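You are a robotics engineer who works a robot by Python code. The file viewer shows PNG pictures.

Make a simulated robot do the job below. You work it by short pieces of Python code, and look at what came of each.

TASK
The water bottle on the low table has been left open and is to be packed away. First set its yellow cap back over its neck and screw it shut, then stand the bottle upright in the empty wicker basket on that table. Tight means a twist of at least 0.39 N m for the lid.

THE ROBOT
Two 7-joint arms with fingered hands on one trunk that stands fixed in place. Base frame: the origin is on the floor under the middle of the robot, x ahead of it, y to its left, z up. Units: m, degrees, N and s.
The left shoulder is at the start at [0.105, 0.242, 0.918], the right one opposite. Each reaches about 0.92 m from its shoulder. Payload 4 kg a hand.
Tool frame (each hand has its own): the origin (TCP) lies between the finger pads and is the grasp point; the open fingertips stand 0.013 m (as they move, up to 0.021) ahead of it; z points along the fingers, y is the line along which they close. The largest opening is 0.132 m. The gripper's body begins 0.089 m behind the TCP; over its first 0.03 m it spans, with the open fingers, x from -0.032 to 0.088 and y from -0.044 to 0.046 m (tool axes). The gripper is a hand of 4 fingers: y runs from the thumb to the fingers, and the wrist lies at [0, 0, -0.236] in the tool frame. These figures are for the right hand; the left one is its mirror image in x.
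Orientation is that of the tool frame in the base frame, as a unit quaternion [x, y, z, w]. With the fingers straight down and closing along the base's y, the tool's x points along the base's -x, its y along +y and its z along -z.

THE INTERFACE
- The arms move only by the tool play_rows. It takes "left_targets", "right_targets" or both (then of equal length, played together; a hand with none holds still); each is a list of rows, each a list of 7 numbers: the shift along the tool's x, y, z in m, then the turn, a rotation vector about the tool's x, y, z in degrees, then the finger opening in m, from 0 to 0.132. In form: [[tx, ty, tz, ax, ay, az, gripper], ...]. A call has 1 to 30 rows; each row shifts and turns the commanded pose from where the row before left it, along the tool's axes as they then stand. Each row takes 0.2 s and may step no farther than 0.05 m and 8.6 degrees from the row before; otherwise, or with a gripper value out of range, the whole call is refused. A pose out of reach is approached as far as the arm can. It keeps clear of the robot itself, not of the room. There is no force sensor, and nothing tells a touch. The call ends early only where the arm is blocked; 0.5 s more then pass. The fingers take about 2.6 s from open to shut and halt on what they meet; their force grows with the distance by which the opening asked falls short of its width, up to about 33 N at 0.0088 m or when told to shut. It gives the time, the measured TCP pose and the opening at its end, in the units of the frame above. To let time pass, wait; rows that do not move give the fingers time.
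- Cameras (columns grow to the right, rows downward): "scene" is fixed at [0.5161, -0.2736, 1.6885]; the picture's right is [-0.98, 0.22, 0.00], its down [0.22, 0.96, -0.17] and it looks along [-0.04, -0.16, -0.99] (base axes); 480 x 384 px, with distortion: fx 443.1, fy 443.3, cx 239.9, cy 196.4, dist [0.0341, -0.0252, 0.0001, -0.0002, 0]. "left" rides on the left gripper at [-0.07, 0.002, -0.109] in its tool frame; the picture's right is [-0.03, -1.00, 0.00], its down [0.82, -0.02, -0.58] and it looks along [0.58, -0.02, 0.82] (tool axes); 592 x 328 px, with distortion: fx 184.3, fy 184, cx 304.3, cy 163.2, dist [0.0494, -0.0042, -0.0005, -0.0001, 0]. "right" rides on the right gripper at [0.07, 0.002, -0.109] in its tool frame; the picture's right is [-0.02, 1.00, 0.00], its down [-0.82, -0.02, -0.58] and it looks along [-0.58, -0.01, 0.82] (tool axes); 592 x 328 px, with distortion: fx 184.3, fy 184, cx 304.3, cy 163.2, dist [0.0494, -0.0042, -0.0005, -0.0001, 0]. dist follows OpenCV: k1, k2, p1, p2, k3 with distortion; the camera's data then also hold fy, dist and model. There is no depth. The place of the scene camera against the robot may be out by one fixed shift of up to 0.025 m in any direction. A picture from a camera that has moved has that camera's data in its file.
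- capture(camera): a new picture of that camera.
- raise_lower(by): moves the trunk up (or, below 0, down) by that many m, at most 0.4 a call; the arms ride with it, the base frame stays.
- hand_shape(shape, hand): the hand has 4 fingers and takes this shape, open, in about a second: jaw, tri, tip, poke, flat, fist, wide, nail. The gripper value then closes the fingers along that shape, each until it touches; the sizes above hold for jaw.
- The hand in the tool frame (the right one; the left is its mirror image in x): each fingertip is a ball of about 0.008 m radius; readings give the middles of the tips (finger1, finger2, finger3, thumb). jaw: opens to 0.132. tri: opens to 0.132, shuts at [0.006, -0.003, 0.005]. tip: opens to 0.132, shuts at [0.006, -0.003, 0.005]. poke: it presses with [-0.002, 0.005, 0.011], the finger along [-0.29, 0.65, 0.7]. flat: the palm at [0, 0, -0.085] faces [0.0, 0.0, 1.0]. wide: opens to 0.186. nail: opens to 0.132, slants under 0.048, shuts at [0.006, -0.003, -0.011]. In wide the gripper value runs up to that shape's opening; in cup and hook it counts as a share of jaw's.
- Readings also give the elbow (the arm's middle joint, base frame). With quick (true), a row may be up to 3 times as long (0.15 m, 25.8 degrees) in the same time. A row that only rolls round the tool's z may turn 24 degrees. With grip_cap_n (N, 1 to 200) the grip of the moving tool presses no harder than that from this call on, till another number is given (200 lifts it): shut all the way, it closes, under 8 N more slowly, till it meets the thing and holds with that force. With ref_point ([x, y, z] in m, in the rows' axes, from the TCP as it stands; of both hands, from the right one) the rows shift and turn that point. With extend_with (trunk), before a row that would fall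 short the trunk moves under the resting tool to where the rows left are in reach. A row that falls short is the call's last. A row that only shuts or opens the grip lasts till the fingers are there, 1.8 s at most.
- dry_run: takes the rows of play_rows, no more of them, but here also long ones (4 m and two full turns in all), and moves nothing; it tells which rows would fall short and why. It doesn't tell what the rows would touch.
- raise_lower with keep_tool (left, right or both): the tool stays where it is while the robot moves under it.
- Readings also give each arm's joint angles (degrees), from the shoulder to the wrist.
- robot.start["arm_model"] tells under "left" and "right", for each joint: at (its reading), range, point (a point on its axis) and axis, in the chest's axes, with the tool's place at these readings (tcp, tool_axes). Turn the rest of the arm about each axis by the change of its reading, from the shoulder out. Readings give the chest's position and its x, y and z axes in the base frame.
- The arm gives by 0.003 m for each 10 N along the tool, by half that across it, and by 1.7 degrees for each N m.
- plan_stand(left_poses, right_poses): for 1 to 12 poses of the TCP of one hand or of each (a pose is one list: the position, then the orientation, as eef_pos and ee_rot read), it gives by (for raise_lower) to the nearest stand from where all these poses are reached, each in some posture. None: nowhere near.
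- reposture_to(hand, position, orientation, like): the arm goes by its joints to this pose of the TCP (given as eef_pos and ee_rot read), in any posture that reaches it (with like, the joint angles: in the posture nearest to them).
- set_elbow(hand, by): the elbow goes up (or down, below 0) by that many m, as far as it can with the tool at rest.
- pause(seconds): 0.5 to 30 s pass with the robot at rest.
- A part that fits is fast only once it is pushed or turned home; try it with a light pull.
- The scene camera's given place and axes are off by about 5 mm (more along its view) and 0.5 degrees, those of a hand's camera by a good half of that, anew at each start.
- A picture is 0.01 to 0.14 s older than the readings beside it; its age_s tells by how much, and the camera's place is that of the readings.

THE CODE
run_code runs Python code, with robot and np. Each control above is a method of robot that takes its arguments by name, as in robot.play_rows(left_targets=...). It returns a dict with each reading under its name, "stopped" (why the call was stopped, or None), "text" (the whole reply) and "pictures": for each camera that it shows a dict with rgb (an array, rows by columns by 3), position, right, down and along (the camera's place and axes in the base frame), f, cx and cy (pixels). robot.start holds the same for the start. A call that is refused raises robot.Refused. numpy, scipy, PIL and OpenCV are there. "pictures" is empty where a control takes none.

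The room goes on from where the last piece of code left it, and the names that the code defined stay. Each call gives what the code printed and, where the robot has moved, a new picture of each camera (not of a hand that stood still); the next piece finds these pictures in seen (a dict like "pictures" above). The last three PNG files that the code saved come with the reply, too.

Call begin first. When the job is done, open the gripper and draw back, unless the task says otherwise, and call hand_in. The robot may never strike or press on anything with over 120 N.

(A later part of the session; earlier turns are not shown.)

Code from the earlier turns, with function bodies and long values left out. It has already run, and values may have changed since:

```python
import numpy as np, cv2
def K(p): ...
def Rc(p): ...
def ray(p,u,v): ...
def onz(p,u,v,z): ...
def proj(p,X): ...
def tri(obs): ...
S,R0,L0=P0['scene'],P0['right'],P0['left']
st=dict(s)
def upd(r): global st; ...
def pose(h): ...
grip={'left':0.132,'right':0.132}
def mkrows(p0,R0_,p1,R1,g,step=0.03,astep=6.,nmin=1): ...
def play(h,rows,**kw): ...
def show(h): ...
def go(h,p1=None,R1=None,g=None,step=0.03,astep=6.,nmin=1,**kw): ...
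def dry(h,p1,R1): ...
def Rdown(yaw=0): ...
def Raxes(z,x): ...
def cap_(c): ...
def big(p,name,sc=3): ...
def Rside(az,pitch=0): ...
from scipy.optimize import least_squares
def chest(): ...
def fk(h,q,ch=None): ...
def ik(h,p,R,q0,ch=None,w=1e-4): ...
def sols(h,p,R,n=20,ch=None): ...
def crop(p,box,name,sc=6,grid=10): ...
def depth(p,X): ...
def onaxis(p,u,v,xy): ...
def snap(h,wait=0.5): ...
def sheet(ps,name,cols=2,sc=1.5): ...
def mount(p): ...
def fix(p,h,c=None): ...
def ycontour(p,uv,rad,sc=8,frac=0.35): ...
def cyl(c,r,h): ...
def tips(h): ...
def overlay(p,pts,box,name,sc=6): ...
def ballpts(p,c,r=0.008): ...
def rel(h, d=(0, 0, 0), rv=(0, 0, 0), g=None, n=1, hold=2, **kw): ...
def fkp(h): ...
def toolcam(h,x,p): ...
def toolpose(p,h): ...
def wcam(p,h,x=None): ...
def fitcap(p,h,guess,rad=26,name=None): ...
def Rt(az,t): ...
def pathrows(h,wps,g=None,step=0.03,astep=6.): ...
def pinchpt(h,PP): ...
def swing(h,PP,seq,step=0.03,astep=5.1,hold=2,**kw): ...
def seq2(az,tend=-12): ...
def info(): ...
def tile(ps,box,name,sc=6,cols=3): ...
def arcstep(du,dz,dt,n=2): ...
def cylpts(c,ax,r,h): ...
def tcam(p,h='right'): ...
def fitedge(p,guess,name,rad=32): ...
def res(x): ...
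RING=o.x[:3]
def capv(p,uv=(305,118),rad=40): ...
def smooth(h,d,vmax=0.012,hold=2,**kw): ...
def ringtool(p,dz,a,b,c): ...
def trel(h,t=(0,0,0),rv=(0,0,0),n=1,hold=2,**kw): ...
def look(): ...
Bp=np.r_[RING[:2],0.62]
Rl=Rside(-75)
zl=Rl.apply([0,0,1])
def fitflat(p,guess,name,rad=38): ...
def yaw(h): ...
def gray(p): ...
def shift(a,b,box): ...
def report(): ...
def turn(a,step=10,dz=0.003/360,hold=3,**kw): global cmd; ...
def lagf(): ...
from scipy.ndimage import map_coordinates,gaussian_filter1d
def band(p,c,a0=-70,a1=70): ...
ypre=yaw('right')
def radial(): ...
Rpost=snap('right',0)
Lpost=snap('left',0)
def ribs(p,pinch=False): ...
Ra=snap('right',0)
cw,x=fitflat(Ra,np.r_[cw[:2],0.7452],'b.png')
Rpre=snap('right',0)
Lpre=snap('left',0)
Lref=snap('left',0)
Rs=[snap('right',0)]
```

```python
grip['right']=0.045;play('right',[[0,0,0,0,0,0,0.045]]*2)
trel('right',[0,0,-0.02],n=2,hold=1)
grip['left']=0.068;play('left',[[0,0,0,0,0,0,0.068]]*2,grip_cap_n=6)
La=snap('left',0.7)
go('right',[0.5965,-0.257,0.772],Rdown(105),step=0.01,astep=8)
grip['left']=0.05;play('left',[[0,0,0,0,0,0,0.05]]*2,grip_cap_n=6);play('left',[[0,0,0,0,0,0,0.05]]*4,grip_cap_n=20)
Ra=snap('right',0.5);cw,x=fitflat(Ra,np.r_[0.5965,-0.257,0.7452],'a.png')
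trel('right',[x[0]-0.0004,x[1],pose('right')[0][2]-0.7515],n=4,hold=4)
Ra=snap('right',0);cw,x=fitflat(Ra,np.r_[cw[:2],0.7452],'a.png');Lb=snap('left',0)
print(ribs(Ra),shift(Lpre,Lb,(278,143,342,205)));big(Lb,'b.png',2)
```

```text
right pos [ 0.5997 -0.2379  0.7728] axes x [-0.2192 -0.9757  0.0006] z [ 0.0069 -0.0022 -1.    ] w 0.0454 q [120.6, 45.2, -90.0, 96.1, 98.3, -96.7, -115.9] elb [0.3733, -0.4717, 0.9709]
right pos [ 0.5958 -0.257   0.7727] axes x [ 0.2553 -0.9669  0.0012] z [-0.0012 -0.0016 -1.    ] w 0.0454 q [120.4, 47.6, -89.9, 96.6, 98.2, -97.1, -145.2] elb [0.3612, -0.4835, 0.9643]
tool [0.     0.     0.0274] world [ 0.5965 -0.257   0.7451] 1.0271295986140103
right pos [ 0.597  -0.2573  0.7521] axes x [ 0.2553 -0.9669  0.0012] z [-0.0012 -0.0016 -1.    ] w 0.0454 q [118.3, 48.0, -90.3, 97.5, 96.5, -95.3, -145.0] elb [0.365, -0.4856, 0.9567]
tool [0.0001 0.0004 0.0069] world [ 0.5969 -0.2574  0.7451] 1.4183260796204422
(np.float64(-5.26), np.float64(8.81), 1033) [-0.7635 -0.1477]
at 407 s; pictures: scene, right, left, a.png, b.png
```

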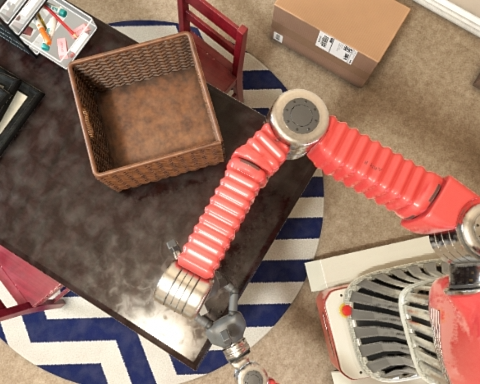

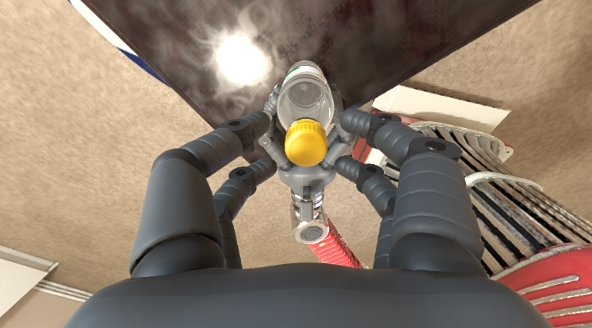

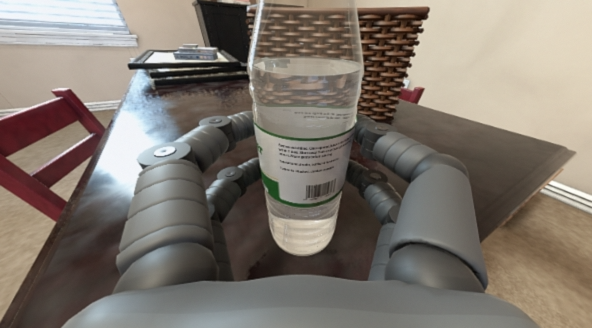

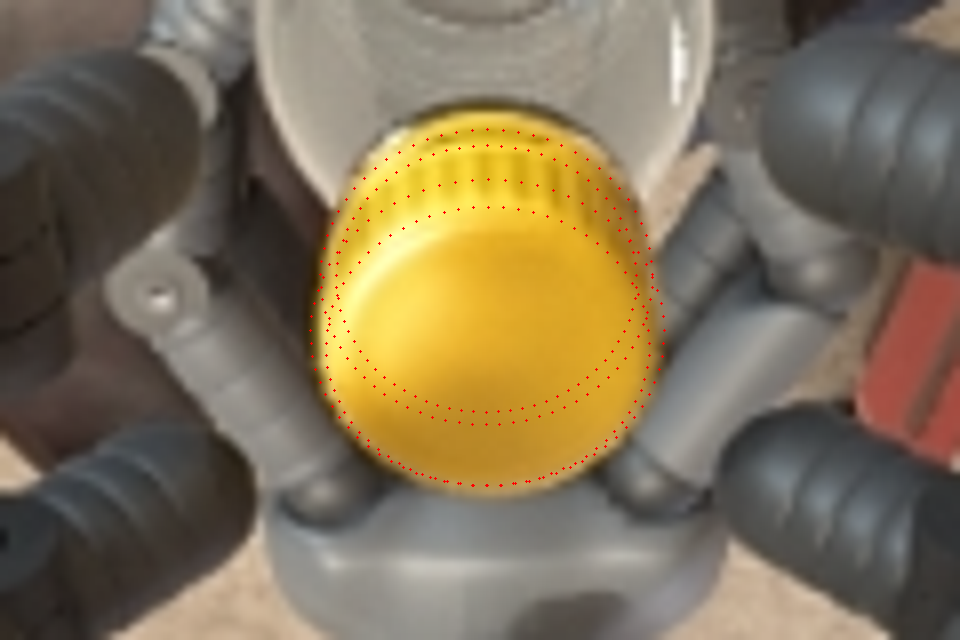

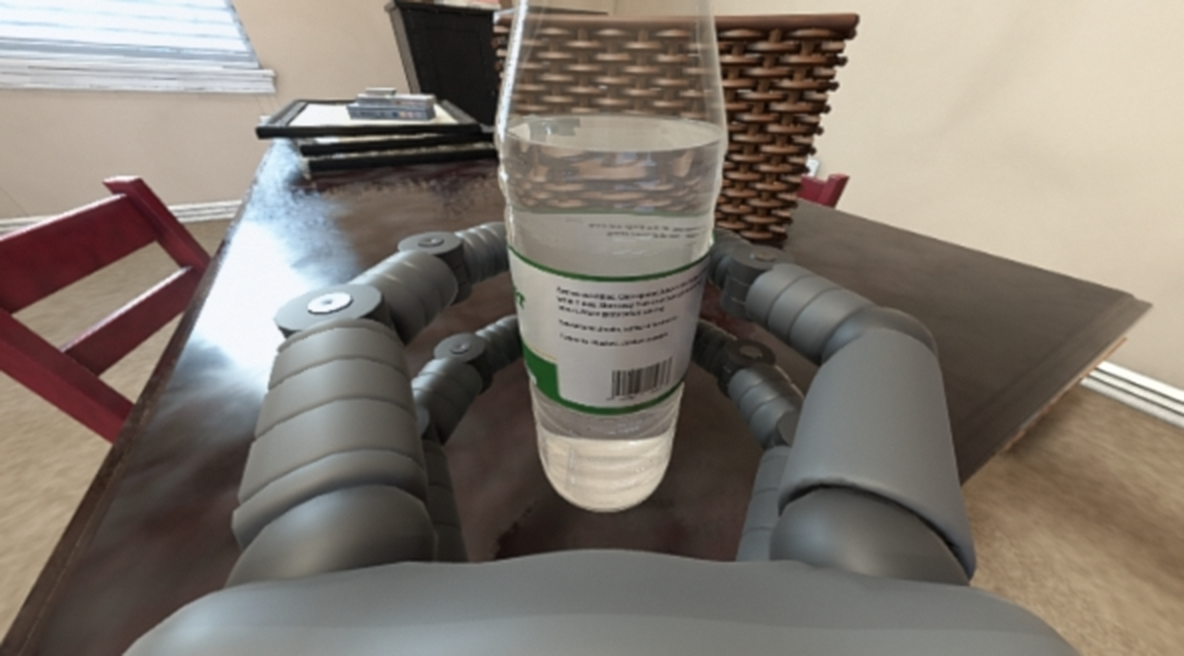

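```python
Rpre=Ra;Lpre=Lb
for g in(0.02,0.005):
    grip['right']=g;play('right',[[0,0,0,0,0,0,g]],grip_cap_n=14)
play('right',[[0,0,0,0,0,0,grip['right']]]*3);print(radial())
Lref=snap('left',0);Rs=[snap('right',0)];cmd=0;y0=yaw('right');j0=st['right_joint angles'][6]
for i in range(12):
    L=turn(2.5,dz=0,hold=2)
    far=shift(Lref,L,(195,2,245,50));print('   twist from left',round(-far[0]/4/1.7,2),'from right',round(lagf()/1.7,2),radial())
    if -far[0]/4/1.7>0.75: break
grip['right']=0.045;play('right',[[0,0,0,0,0,0,0.045]]*2)
trel('right',[0,0,0],[0,0,-cmd],n=3,hold=4)
Rpost=snap('right',0);Lpost=snap('left',0)
print('ribs',ribs(Rpre),ribs(Rpost),'label',shift(Lpre,Lpost,(278,143,342,205)))
tile([Rpre,Rpost],(275,110,335,170),'a.png',10,2)
```

```text
(array([0.0195, 0.0214, 0.0211, 0.021 ]), np.float64(0.0207))
cmd 2.5 turned 2.45 j7 2.4 far [-0.28 -0.03] basket [-0.27 -0.15] label [-0.03  0.11] lyaw -75.18 w 0.0111 0.0543 p [ 0.5972 -0.2566  0.7503]
   twist from left 0.04 from right 0.03 (array([0.0195, 0.0214, 0.0211, 0.0209]), np.float64(0.0207))
cmd 5.0 turned 4.65 j7 4.8 far [-0.34  0.17] basket [-0.49  0.29] label [-0.09  0.17] lyaw -75.05 w 0.01 0.0543 p [ 0.597  -0.2565  0.7505]
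   twist from left 0.05 from right 0.2 (array([0.0195, 0.0199, 0.0211, 0.0199]), np.float64(0.0201))
cmd 7.5 turned 7.25 j7 7.0 far [-1.07  0.02] basket [-1.11  0.16] label [-0.3   0.23] lyaw -75.34 w 0.01 0.0543 p [ 0.5968 -0.2564  0.7501]
   twist from left 0.16 from right 0.15 (array([0.0195, 0.0199, 0.0211, 0.0199]), np.float64(0.0201))
cmd 10.0 turned 9.44 j7 9.7 far [-1.39  0.44] basket [-1.62  0.37] label [-0.53  0.24] lyaw -75.41 w 0.01 0.0543 p [ 0.5966 -0.2561  0.7496]
   twist from left 0.2 from right 0.33 (array([0.0192, 0.0214, 0.0209, 0.0199]), np.float64(0.0204))
cmd 12.5 turned 12.04 j7 12.2 far [-2.1   0.45] basket [-2.28  0.5 ] label [-0.71  0.26] lyaw -75.46 w 0.0099 0.0543 p [ 0.5965 -0.2561  0.7496]
   twist from left 0.31 from right 0.27 (array([0.019 , 0.0214, 0.0209, 0.0199]), np.float64(0.0203))
cmd 15.0 turned 14.31 j7 14.5 far [-2.58  0.35] basket [-2.52  0.22] label [-0.78  0.17] lyaw -75.52 w 0.0099 0.0543 p [ 0.5954 -0.2569  0.7505]
   twist from left 0.38 from right 0.41 (array([0.019 , 0.0214, 0.0209, 0.0199]), np.float64(0.0203))
cmd 17.5 turned 16.74 j7 16.6 far [-3.03  0.97] basket [-3.19  0.85] label [-0.98  0.1 ] lyaw -75.93 w 0.0097 0.0543 p [ 0.5959 -0.257   0.7502]
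   twist from left 0.45 from right 0.45 (array([0.0189, 0.0214, 0.0209, 0.0199]), np.float64(0.0203))
cmd 20.0 turned 19.09 j7 19.1 far [-3.72  0.7 ] basket [-3.72  0.72] label [-1.03 -0.05] lyaw -75.86 w 0.0085 0.0542 p [ 0.5962 -0.257   0.7501]
   twist from left 0.55 from right 0.54 (array([0.0189, 0.0214, 0.0209, 0.0199]), np.float64(0.0203))
cmd 22.5 turned 21.76 j7 21.8 far [-4.23  0.18] basket [-4.    0.36] label [-1.02 -0.21] lyaw -76.04 w 0.0078 0.0542 p [ 0.5948 -0.2577  0.7502]
   twist from left 0.62 from right 0.43 (array([0.0175, 0.0214, 0.0198, 0.0199]), np.float64(0.0196))
cmd 25.0 turned 23.71 j7 23.9 far [-4.24  0.2 ] basket [-4.05  0.12] label [-1.1   0.05] lyaw -75.81 w 0.0049 0.0542 p [ 0.5949 -0.2576  0.7507]
   twist from left 0.62 from right 0.76 (array([0.0182, 0.0225, 0.02  , 0.0211]), np.float64(0.0205))
cmd 27.5 turned 26.4 j7 26.6 far [-4.46  0.66] basket [-4.37  0.3 ] label [-1.11  0.04] lyaw -76.22 w 0.0045 0.0542 p [ 0.597  -0.257   0.7511]
   twist from left 0.66 from right 0.65 (array([0.0185, 0.0234, 0.02  , 0.0204]), np.float64(0.0206))
cmd 30.0 turned 29.5 j7 29.3 far [-2.03  0.74] basket [-2.02  0.1 ] label [-0.69  0.41] lyaw -75.41 w 0.004 0.0543 p [ 0.5972 -0.2568  0.7515]
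   twist from left 0.3 from right 0.3 (array([0.0183, 0.0235, 0.021 , 0.0207]), np.float64(0.0208))
right pos [ 0.5969 -0.2567  0.7499] axes x [ 0.2511 -0.968  -0.0016] z [-0.0016  0.0012 -1.    ] w 0.0461 q [118.0, 48.1, -89.3, 97.6, 96.5, -96.0, -144.8] elb [0.3615, -0.4853, 0.9506]
ribs (np.float64(-5.26), np.float64(8.81), 1033) (np.float64(4.88), np.float64(9.66), 1058) label [ 0.9709 -0.0146]
at 426 s; pictures: scene, left, a.png
```

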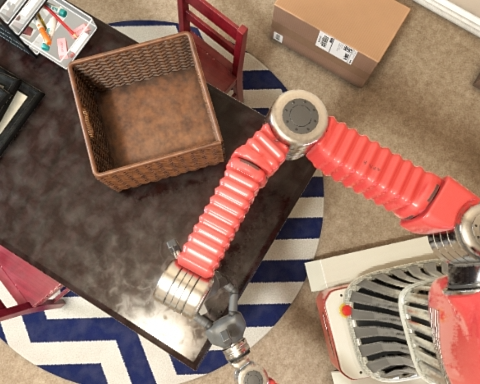

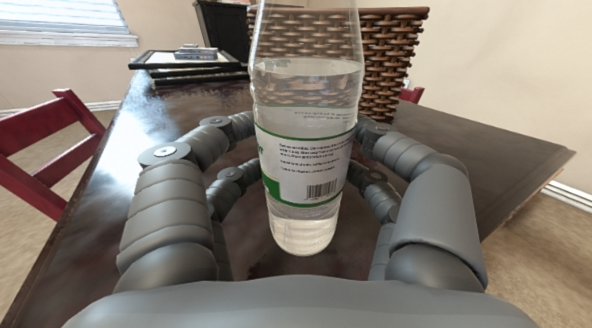

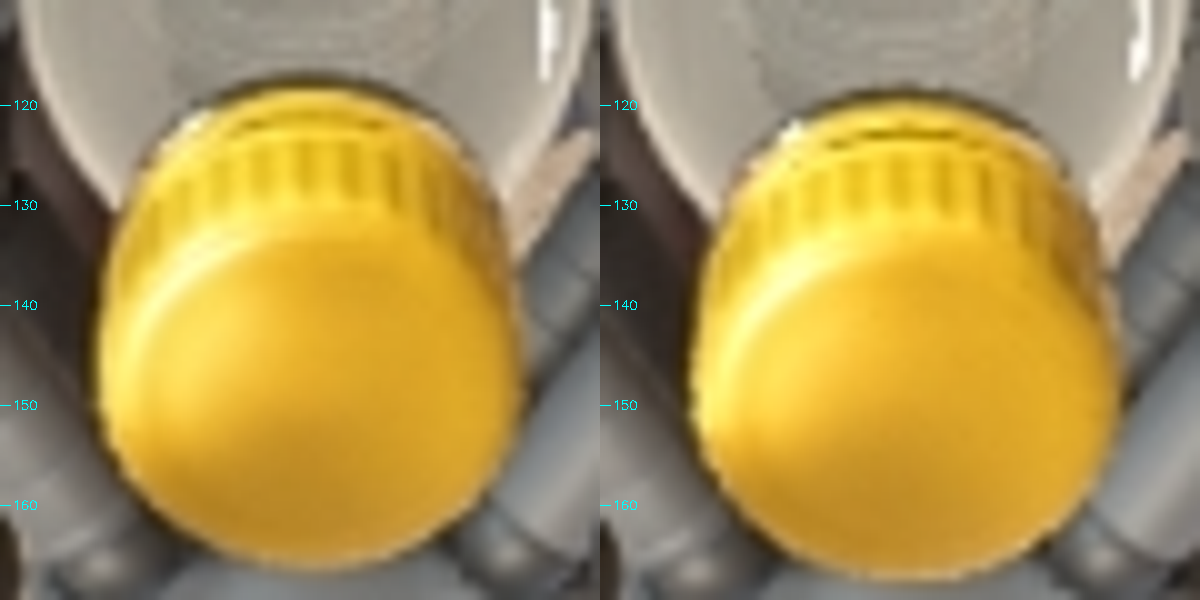

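```python
trel('right',[0,0,-0.03],n=2,hold=0)
grip['left']=0.07;play('left',[[0,0,0,0,0,0,0.07]]*2)
grip['left']=0.12;play('left',[[0,0,0,0,0,0,0.12]]*2)
go('left',Bp-0.10*zl,Rl,step=0.012)
go('left',np.r_[RING[:2],0.675]-0.11*zl,Rl,step=0.015)
Sx=cap_('scene')
def sres(x):
    q=dict(S);q['position']=S['position']+x
    return np.r_[(proj(q,[[0.5958,-0.2568,0.735],[0.5306,-0.3887,0.546]])-[[199.2,283.4],[220.5,224.6]]).ravel(),x[2]/0.01]
sh=least_squares(sres,np.zeros(3),x_scale=.01).x;print(sh)
Sq=dict(S);Sq['position']=S['position']+sh
cor=np.array([onz(Sq,u_,v_,0.714) for u_,v_ in[(70,65),(189,33),(220,141),(96,174)]]);print(cor,cor.mean(0))
BK=cor.mean(0)
crop(Sx,(55,20,240,200),'a.png',6,20)
for yw in(105,60,0):
    rows=pathrows('right',[(np.r_[RING[:2],0.78],Rdown(yw)),(np.r_[RING[:2],0.95],Rdown(yw)),(np.r_[BK[:2],0.95],Rdown(yw)),(np.r_[BK[:2],0.74],Rdown(yw))],step=0.07,astep=20)
    print(yw,len(rows),robot.dry_run(right_targets=rows)['text'])
```

```text
right pos [ 0.5953 -0.2564  0.7802] axes x [ 0.2511 -0.968  -0.0016] z [-0.0016  0.0012 -1.    ] w 0.0461 q [120.1, 47.5, -88.6, 96.4, 98.3, -98.4, -144.9] elb [0.3646, -0.4836, 0.9655]
left pos [ 0.5684 -0.1585  0.6206] axes x [-0.0011  0.0009 -1.    ] z [ 0.2607 -0.9654 -0.0011] w 0.1186 q [47.3, 14.9, -52.4, 89.3, -70.6, 25.5, -167.4] elb [0.2858, 0.3116, 0.6195]
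left pos [ 0.5695 -0.1509  0.6753] axes x [-0.0031  0.0006 -1.    ] z [ 0.2588 -0.9659 -0.0014] w 0.1186 q [55.4, 20.9, -58.8, 97.5, -76.0, 19.0, -151.5] elb [0.3161, 0.3439, 0.6489]
[-0.0089  0.0116 -0.0014]
[[ 0.7882 -0.8121  0.714 ]
 [ 0.5018 -0.8308  0.714 ]
 [ 0.4868 -0.5569  0.714 ]
 [ 0.7738 -0.543   0.714 ]] [ 0.6377 -0.6857  0.714 ]
105 14 right hand would fall short: row 7, 8, 9, 10, 11, 12, 13, 14 (row 7: joint 6, 7 at its end (1 is at the shoulder); short by 0.037 m and 0.0 degrees; no clear posture reaches the last pose from here; it does with the tool turned by [8.0, -29.0, 0.0] degrees about the base axes; with extend_with the robot looks for a place from which the rows are in reach)
right fingertips at the last pose, as now bent (base frame): [[0.616, -0.711, 0.735], [0.606, -0.676, 0.735], [0.665, -0.66, 0.735], [0.674, -0.695, 0.735]]
60 16 right hand would fall short: row 12, 13, 14, 15, 16 (row 12: joint 6, 7 at its end (1 is at the shoulder); short by 0.041 m and 0.0 degrees; no clear posture reaches the last pose from here; it does with the tool turned by [-15.0, -26.0, 0.0] degrees about the base axes; with extend_with the robot looks for a place from which the rows are in reach)
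right fingertips at the last pose, as now bent (base frame): [[0.605, -0.686, 0.735], [0.623, -0.655, 0.735], [0.676, -0.685, 0.735], [0.658, -0.716, 0.735]]
0 19 right hand would fall short: row 15, 16, 17, 18, 19 (row 15: joint 6 at its end (1 is at the shoulder); short by 0.039 m and 0.0 degrees; no clear posture reaches the last pose from here; it does with the tool turned by [-30.0, 0.0, 0.0] degrees about the base axes; with extend_with the robot looks for a place from which the rows are in reach)
right fingertips at the last pose, as now bent (base frame): [[0.623, -0.655, 0.735], [0.659, -0.655, 0.735], [0.659, -0.716, 0.735], [0.623, -0.716, 0.735]]
at 433 s; pictures: scene, right, left, a.png
```

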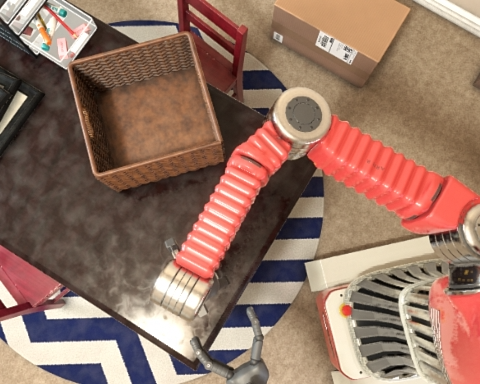

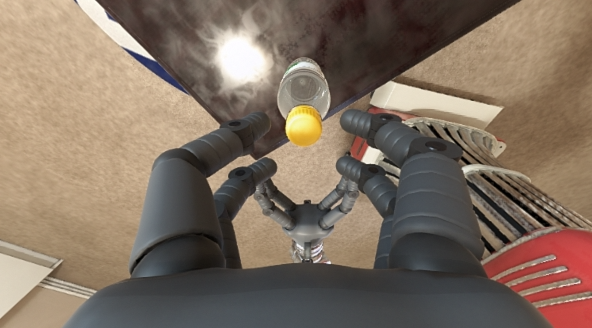

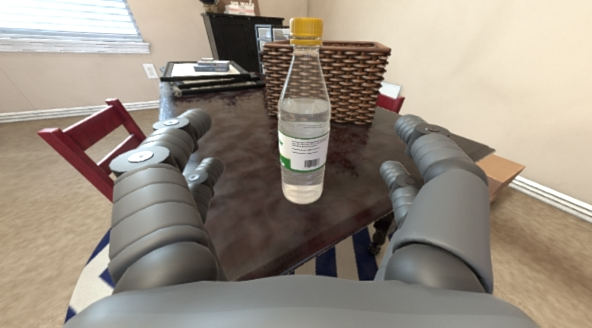

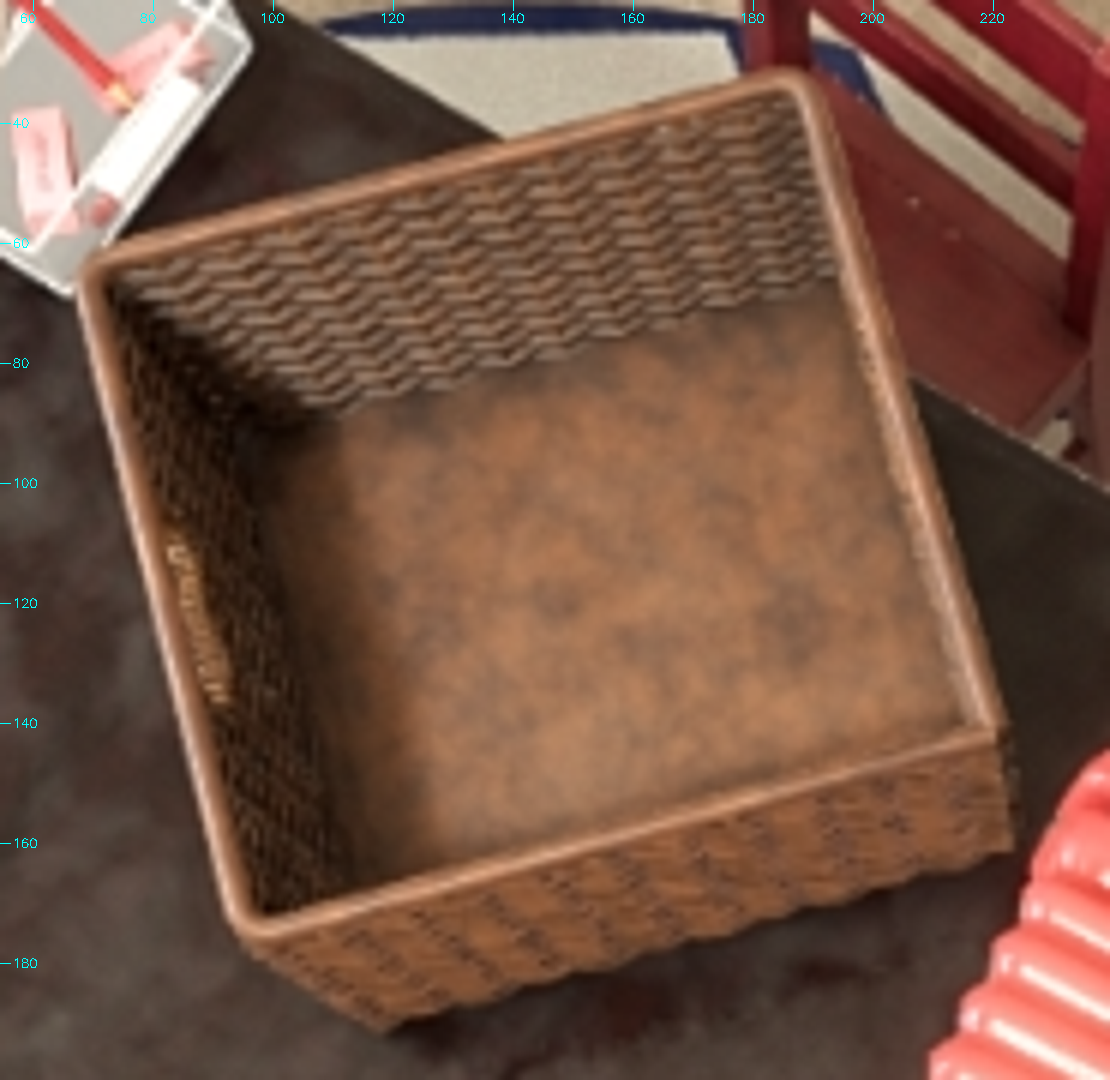

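```python
def PO(p,R): return [*map(float,p),*map(float,R.as_quat())]
for tgt in([0.57,-0.63],[0.585,-0.64],[0.60,-0.65]):
    for yw in(0,):
        R=Rdown(yw)
        print(tgt,robot.plan_stand(right_poses=[PO(np.r_[RING[:2],0.72],R),PO(np.r_[RING[:2],0.94],R),PO(np.r_[tgt,0.94],R),PO(np.r_[tgt,0.725],R)])['text'],
          robot.plan_stand(right_poses=[PO(np.r_[tgt,0.725],R)])['text'],robot.plan_stand(right_poses=[PO(np.r_[tgt,0.94],R)])['text'])
        for z in(0.725,0.80,0.87,0.94):
            q,e=ik('right',np.r_[tgt,z],R,np.array([130,80,-105,60,100,-100,-70.]));print('  ',z,q.round(0),round(e,4))
```

```text
[0.57, -0.63] by: None by: -0.1 by: None
   0.725 [ 126.   70. -106.   65.   95.  -92.  -96.] 0.0
   0.8 [ 133.   68. -104.   61.   94. -101.  -97.] 0.0
   0.87 [ 138.   63. -101.   54.   92. -109. -100.] 0.0
   0.94 [ 145.   55. -104.   41.   91. -115. -107.] 0.0
[0.585, -0.64] by: None by: -0.1 by: None
   0.725 [ 124.   67. -106.   58.   96.  -91. -100.] 0.0
   0.8 [ 132.   64. -105.   54.   95. -100. -101.] 0.0
   0.87 [ 138.   59. -104.   45.   93. -107. -105.] 0.0
   0.94 [ 143.   49. -108.   28.   93. -113. -114.] 0.0
[0.6, -0.65] by: None by: -0.1 by: None
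   0.725 [ 123.   63. -106.   50.   97.  -91. -104.] 0.0
   0.8 [ 130.   60. -105.   45.   95.  -99. -106.] 0.0
   0.87 [ 135.   54. -103.   34.   92. -107. -111.] 0.0
   0.94 [ 138.   41.  -93.   10.   77. -113. -124.] 0.0071
at 433 s; pictures: scene
```

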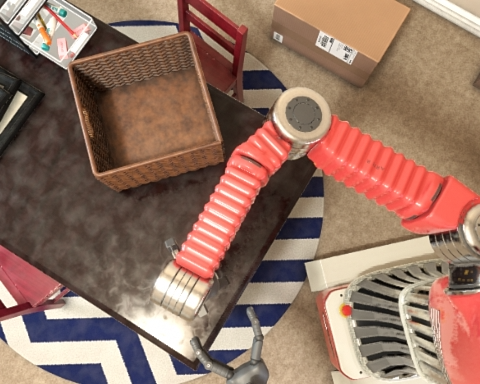

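```python
go('right',np.r_[RING[:2],0.80],Rdown(10),astep=8)
TG=np.array([0.575,-0.635])
R=Rdown(10)
rows=pathrows('right',[(np.r_[RING[:2],0.925],R),(np.r_[0.56,-0.45,0.925],R),(np.r_[TG,0.925],R),(np.r_[TG,0.73],R)],step=0.035)
print(len(rows),robot.dry_run(right_targets=rows)['text'])
```

```text
right pos [ 0.5969 -0.2576  0.7986] axes x [-0.9838 -0.1793  0.0018] z [-0.0022  0.0018 -1.    ] w 0.0461 q [124.6, 47.0, -91.2, 95.0, 101.3, -98.7, -51.4] elb [0.3591, -0.4797, 0.9828]
22 every row is in reach
right fingertips at the last pose, as now bent (base frame): [[0.552, -0.607, 0.726], [0.587, -0.601, 0.727], [0.598, -0.661, 0.727], [0.562, -0.667, 0.727]]
at 436 s; pictures: scene, right, left
```

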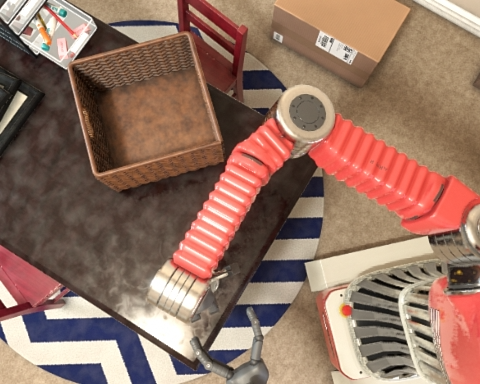

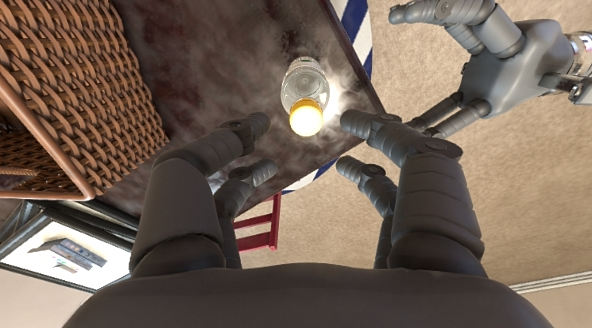

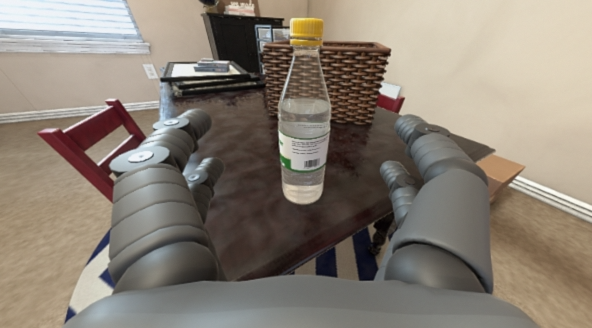

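```python
bv=[snap('right',0)]
go('right',np.r_[RING[:2],0.925],R,step=0.025)
go('right',np.r_[0.56,-0.45,0.925],R,step=0.025);bv.append(snap('right'))
go('right',np.r_[TG,0.925],R,step=0.025);bv.append(snap('right'))
go('right',np.r_[TG,0.78],R,step=0.025);bv.append(snap('right'))
big(bv[1],'a.png');big(bv[2],'b.png');big(bv[3],'c.png')
```

```text
right pos [ 0.5943 -0.2564  0.9245] axes x [-0.9852 -0.1714 -0.0002] z [-0.0002  0.002  -1.    ] w 0.0461 q [139.5, 41.5, -95.6, 84.2, 111.4, -106.5, -55.1] elb [0.3544, -0.4538, 1.0596]
right pos [ 0.561  -0.4496  0.9272] axes x [-0.9849 -0.1734 -0.0023] z [ 0.0016  0.0042 -1.    ] w 0.0462 q [142.3, 60.5, -96.5, 81.0, 103.2, -114.1, -77.4] elb [0.2773, -0.5346, 1.0243]
right pos [ 0.5764 -0.637   0.9263] axes x [-0.9849 -0.1734 -0.0003] z [-0.0003  0.004  -1.    ] w 0.0462 q [141.7, 55.5, -100.1, 39.6, 88.6, -114.4, -117.7] elb [0.2999, -0.5186, 1.03]
right pos [ 0.5752 -0.6332  0.7776] axes x [-0.9849 -0.1734  0.0003] z [ 0.0003 -0.004  -1.    ] w 0.0462 q [128.3, 67.9, -101.4, 60.4, 93.0, -98.7, -107.9] elb [0.2606, -0.5577, 0.9658]
at 445 s; pictures: scene, right, a.png, b.png, c.png
```

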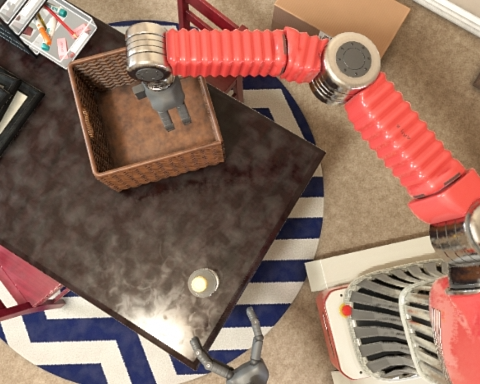

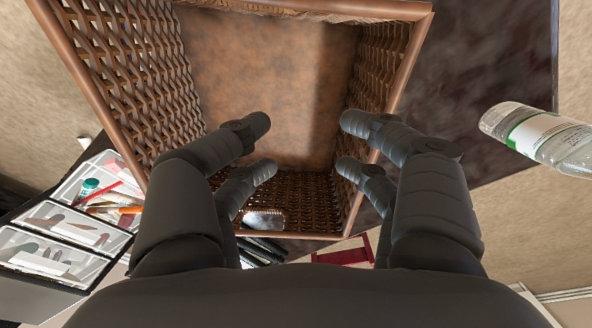

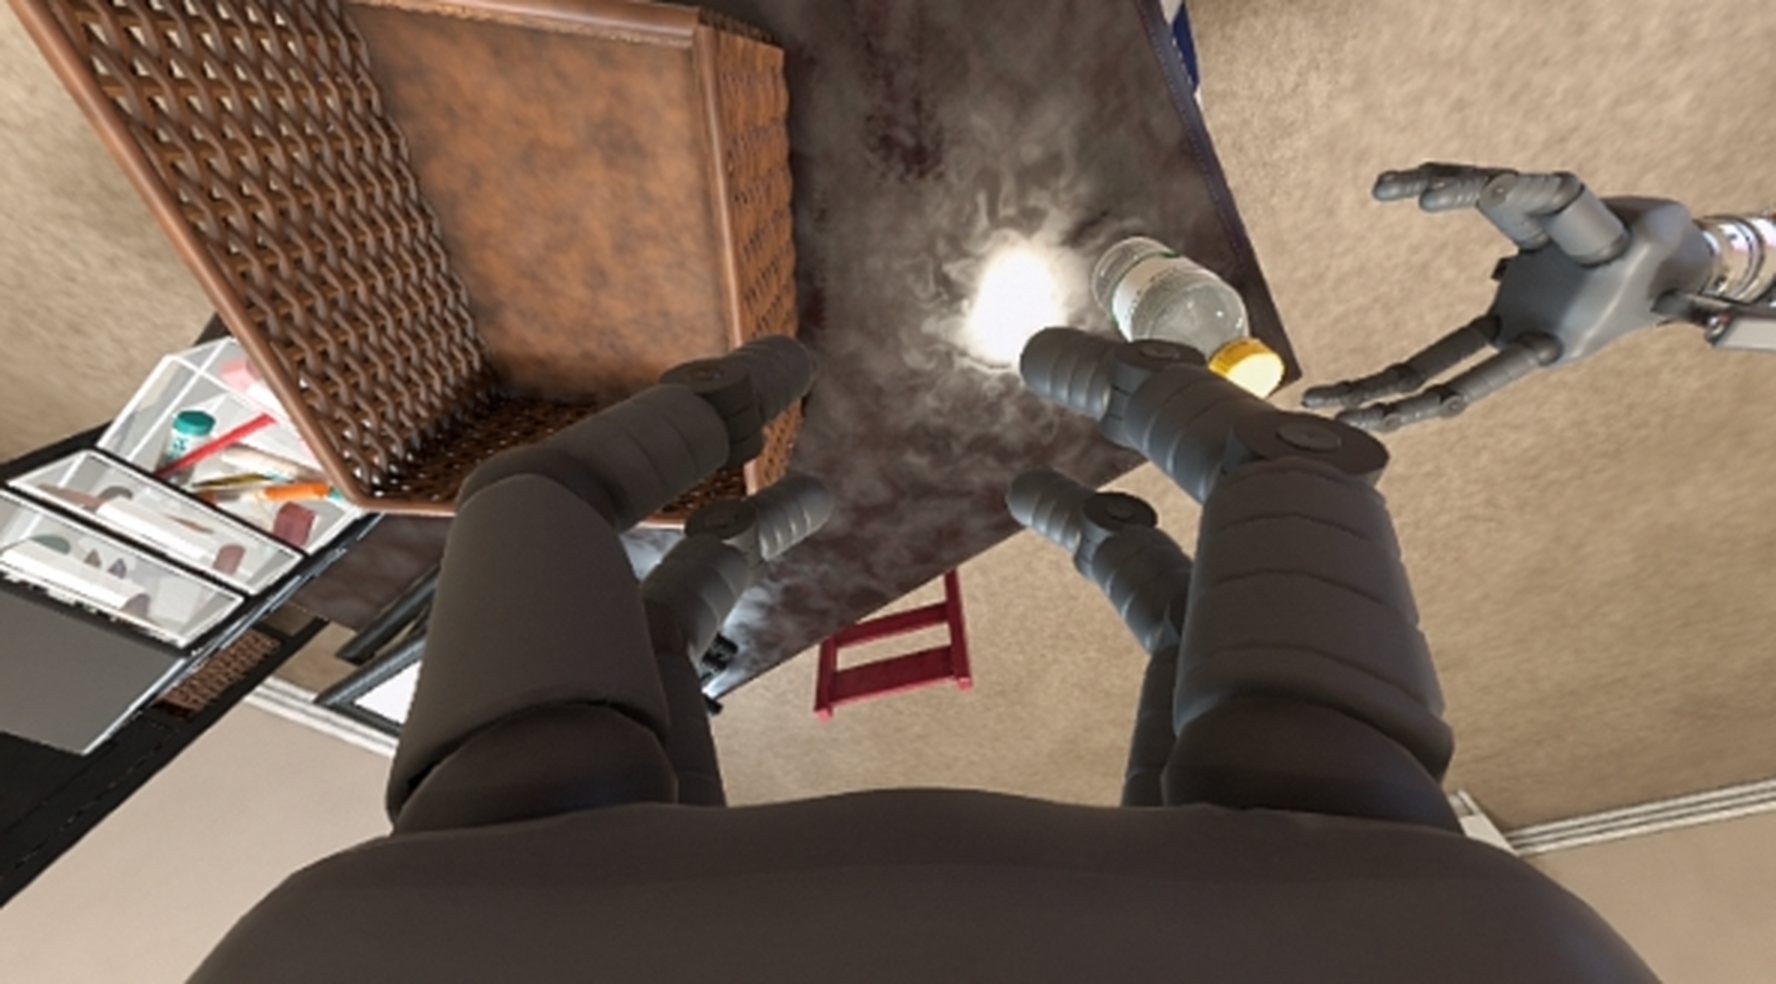

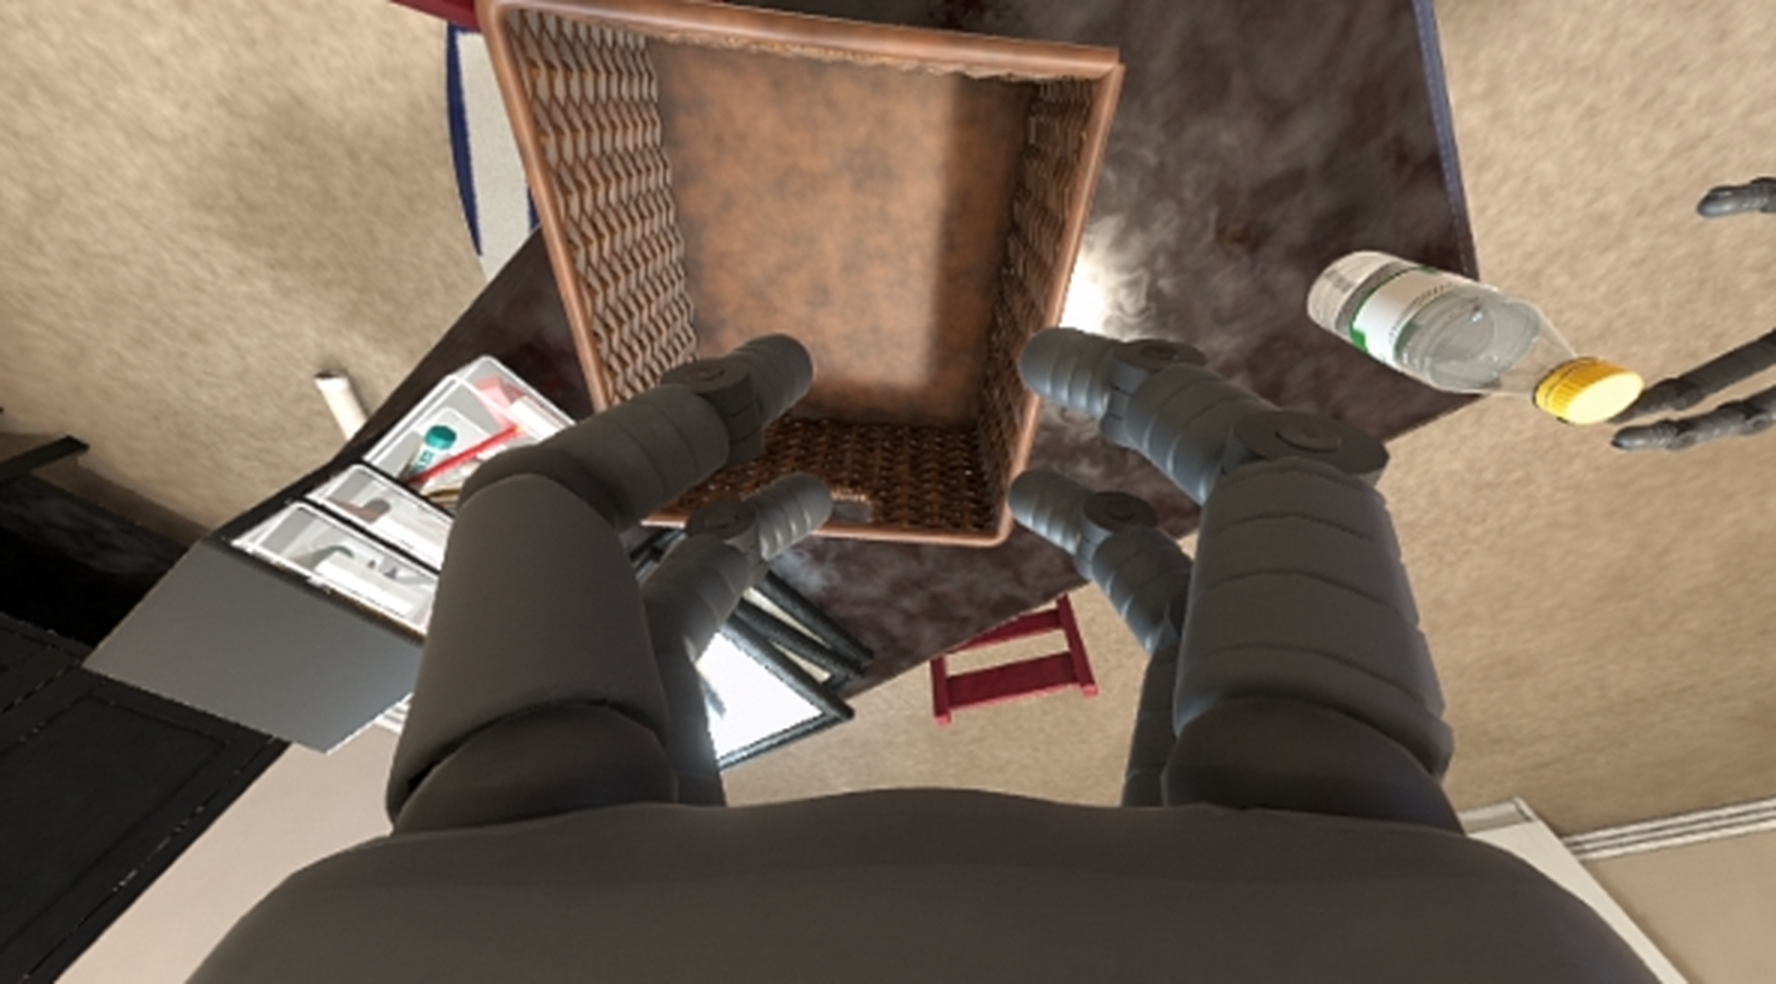

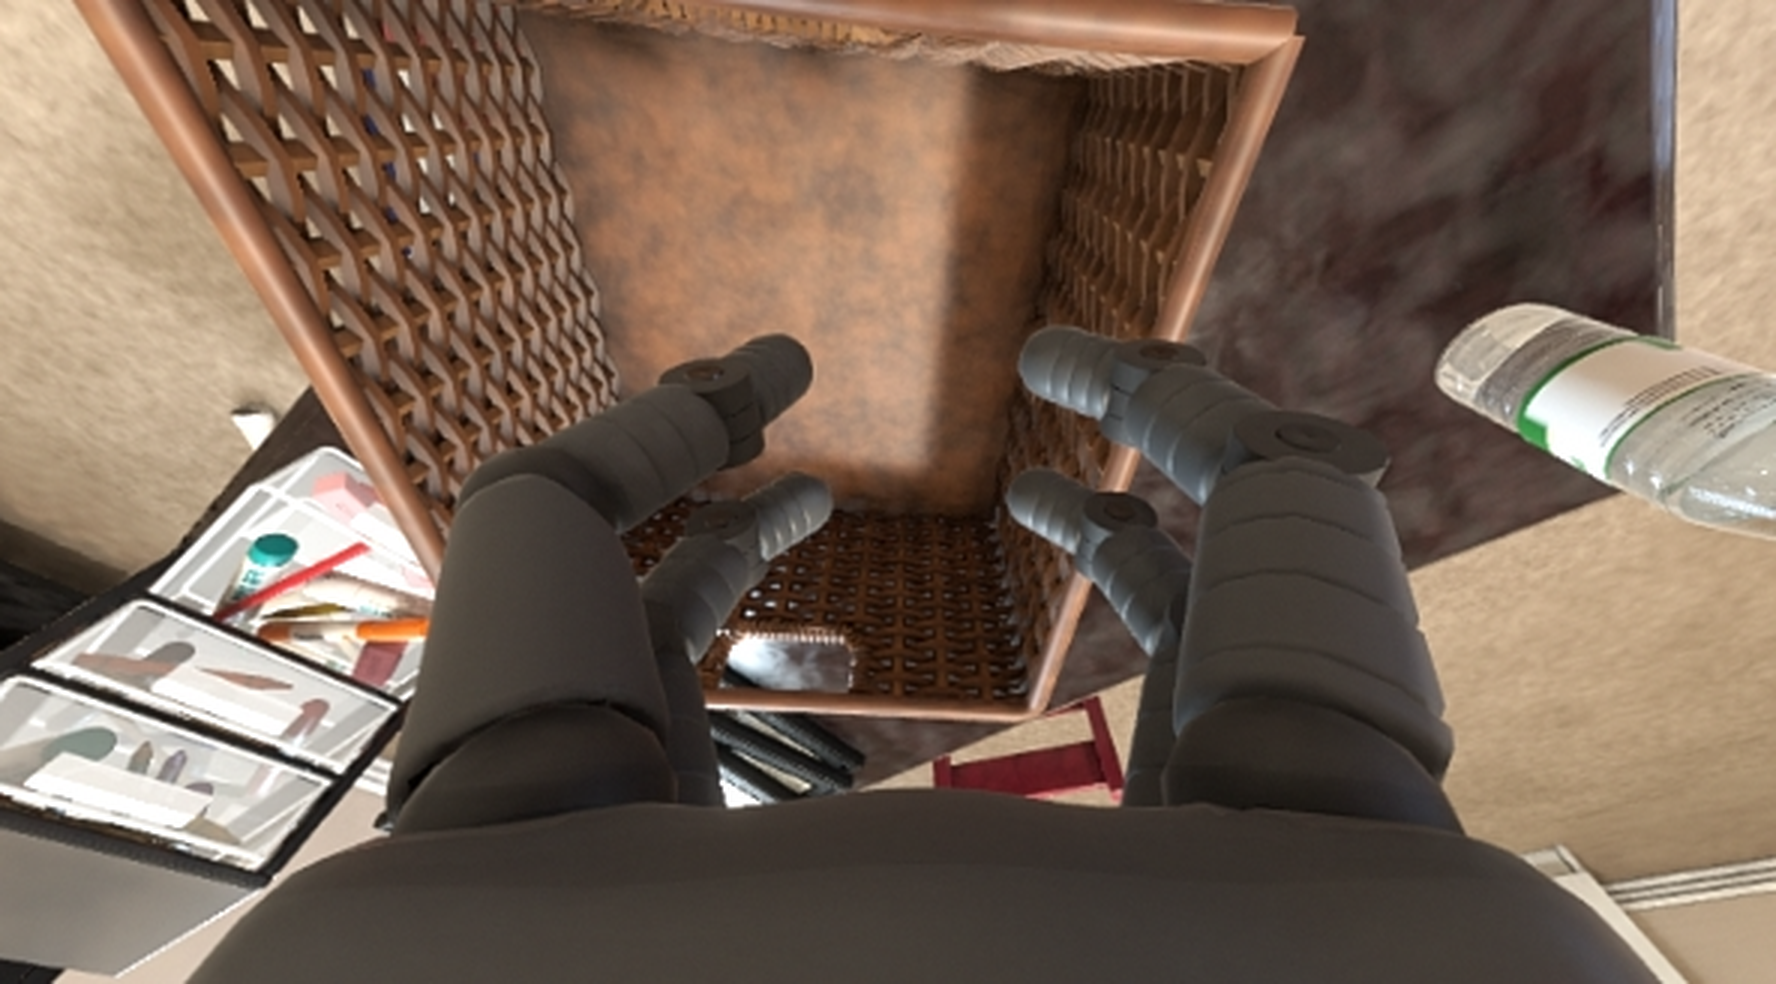

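```python
W=[wcam(p,'right') for p in bv]
f=lambda a,b:(a/3-.33,b/3-.33)
print('rim near',tri([(W[1],*f(700,28)),(W[2],*f(1112,64)),(W[3],*f(1283,40))]))
print('rim far',tri([(W[2],*f(1000,538)),(W[3],*f(1036,709))]))
print('floor far corner',tri([(W[2],*f(978,425)),(W[3],*f(995,515))]))
print('floor near corner',tri([(W[2],*f(1030,85)),(W[3],*f(1085,80))]))
print([onz(W[3],*f(*p_),0.54) for p_ in[(995,515),(1085,80),(540,100),(620,400)]])
print(proj(W[3],[[0.575,-0.635,0.54],[0.59,-0.645,0.54]])*3)
go('right',np.r_[TG,0.82],R,step=0.025)
go('right',np.r_[RING[:2],0.81],R,step=0.025)
go('right',np.r_[RING[:2],0.775],R,step=0.012)
Ra=snap('right',0.5);cw,x=fitflat(Ra,np.r_[RING[:2],0.7452],'a.png')
La=snap('left',0);q=wcam(La,'left');crop(La,(270,10,345,110),'b.png',9)
```

```text
rim near (array([ 0.4883, -0.5565,  0.7089]), [0.0003, 0.001, 0.0007])
rim far (array([ 0.778 , -0.5371,  0.7052]), [0.0017, 0.0017])
floor far corner (array([ 0.7671, -0.5423,  0.5433]), [0.0011, 0.0011])
floor near corner (array([ 0.4976, -0.5758,  0.6053]), [0.0005, 0.0005])
[array([ 0.7691, -0.5403,  0.54  ]), array([ 0.4944, -0.5601,  0.54  ]), array([ 0.5438, -0.8279,  0.54  ]), array([ 0.7084, -0.8178,  0.54  ])]
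[[911.517  233.5236]
 [891.1683 258.3969]]
right pos [ 0.5751 -0.6331  0.8212] axes x [-0.9849 -0.1734  0.0002] z [ 0.0002 -0.002  -1.    ] w 0.0462 q [131.6, 65.8, -99.3, 57.1, 91.6, -104.0, -109.2] elb [0.2675, -0.5526, 0.9809]
right pos [ 0.5944 -0.2604  0.8115] axes x [-0.9838 -0.1793  0.0018] z [-0.0022  0.0018 -1.    ] w 0.0462 q [131.1, 47.0, -98.7, 95.1, 105.3, -95.8, -52.7] elb [0.3551, -0.4782, 1.009]
right pos [ 0.5944 -0.2561  0.775 ] axes x [-0.9852 -0.1714 -0.0002] z [-0.0002  0.002  -1.    ] w 0.0462 q [128.7, 47.1, -101.0, 96.8, 103.3, -91.5, -51.3] elb [0.3551, -0.4829, 0.9992]
tool [ 0.0039 -0.0004  0.0292] world [ 0.5907 -0.2572  0.7452] 4.822470673378689
at 451 s; pictures: scene, right, a.png, b.png
```

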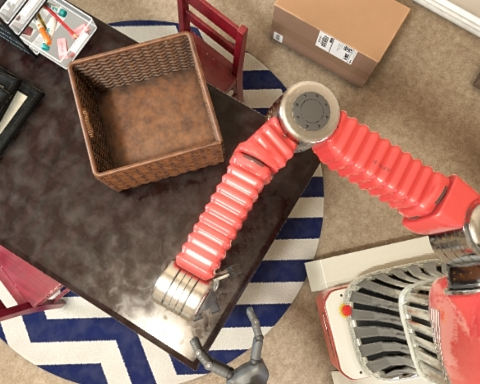

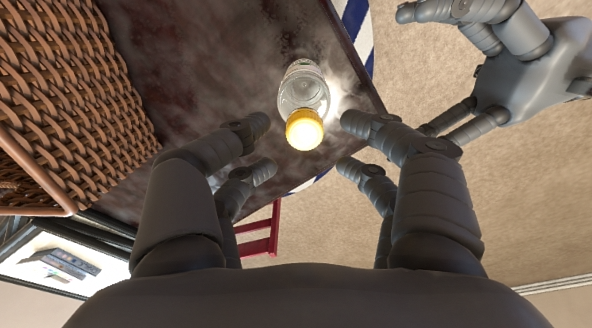

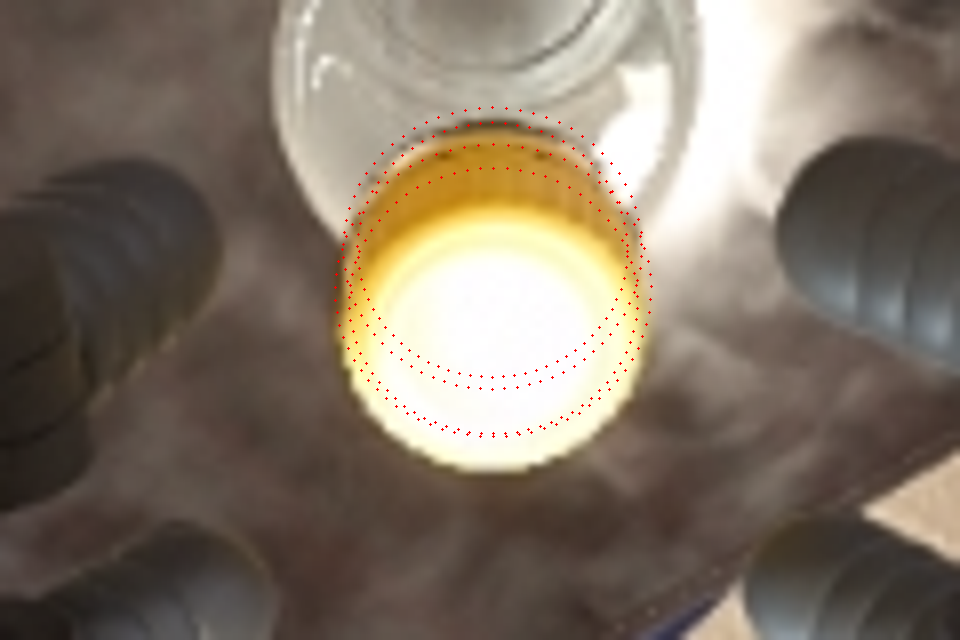

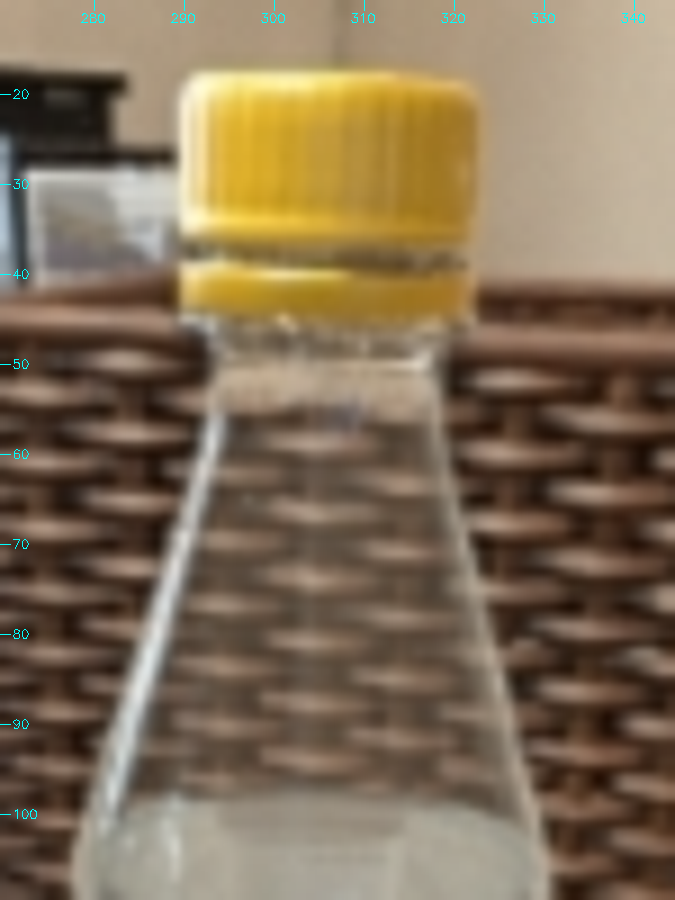

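```python
go('right',[0.5955,-0.2565,0.7245],R,g=0.05,step=0.01)
Ra=snap('right',0.5);La=snap('left',0);crop(Ra,(250,110,360,220),'a.png',7);crop(La,(250,0,365,110),'b.png',7)
q=tcam(Ra);P_,R_=pose('right');uv=proj(q,cylpts(np.array([0,0,P_[2]-0.7452]),[0,0,1],0.0152,0.0118));print(uv.min(0),uv.max(0))
```

```text
right pos [ 0.5978 -0.2548  0.7244] axes x [-0.9852 -0.1714 -0.006 ] z [ 0.006   0.0005 -1.    ] w 0.05 q [124.0, 47.6, -102.4, 98.3, 99.1, -86.7, -50.4] elb [0.3615, -0.4786, 0.9776]
[279.0041 140.587 ] [331.3522 192.1772]
at 454 s; pictures: scene, right, a.png, b.png
```

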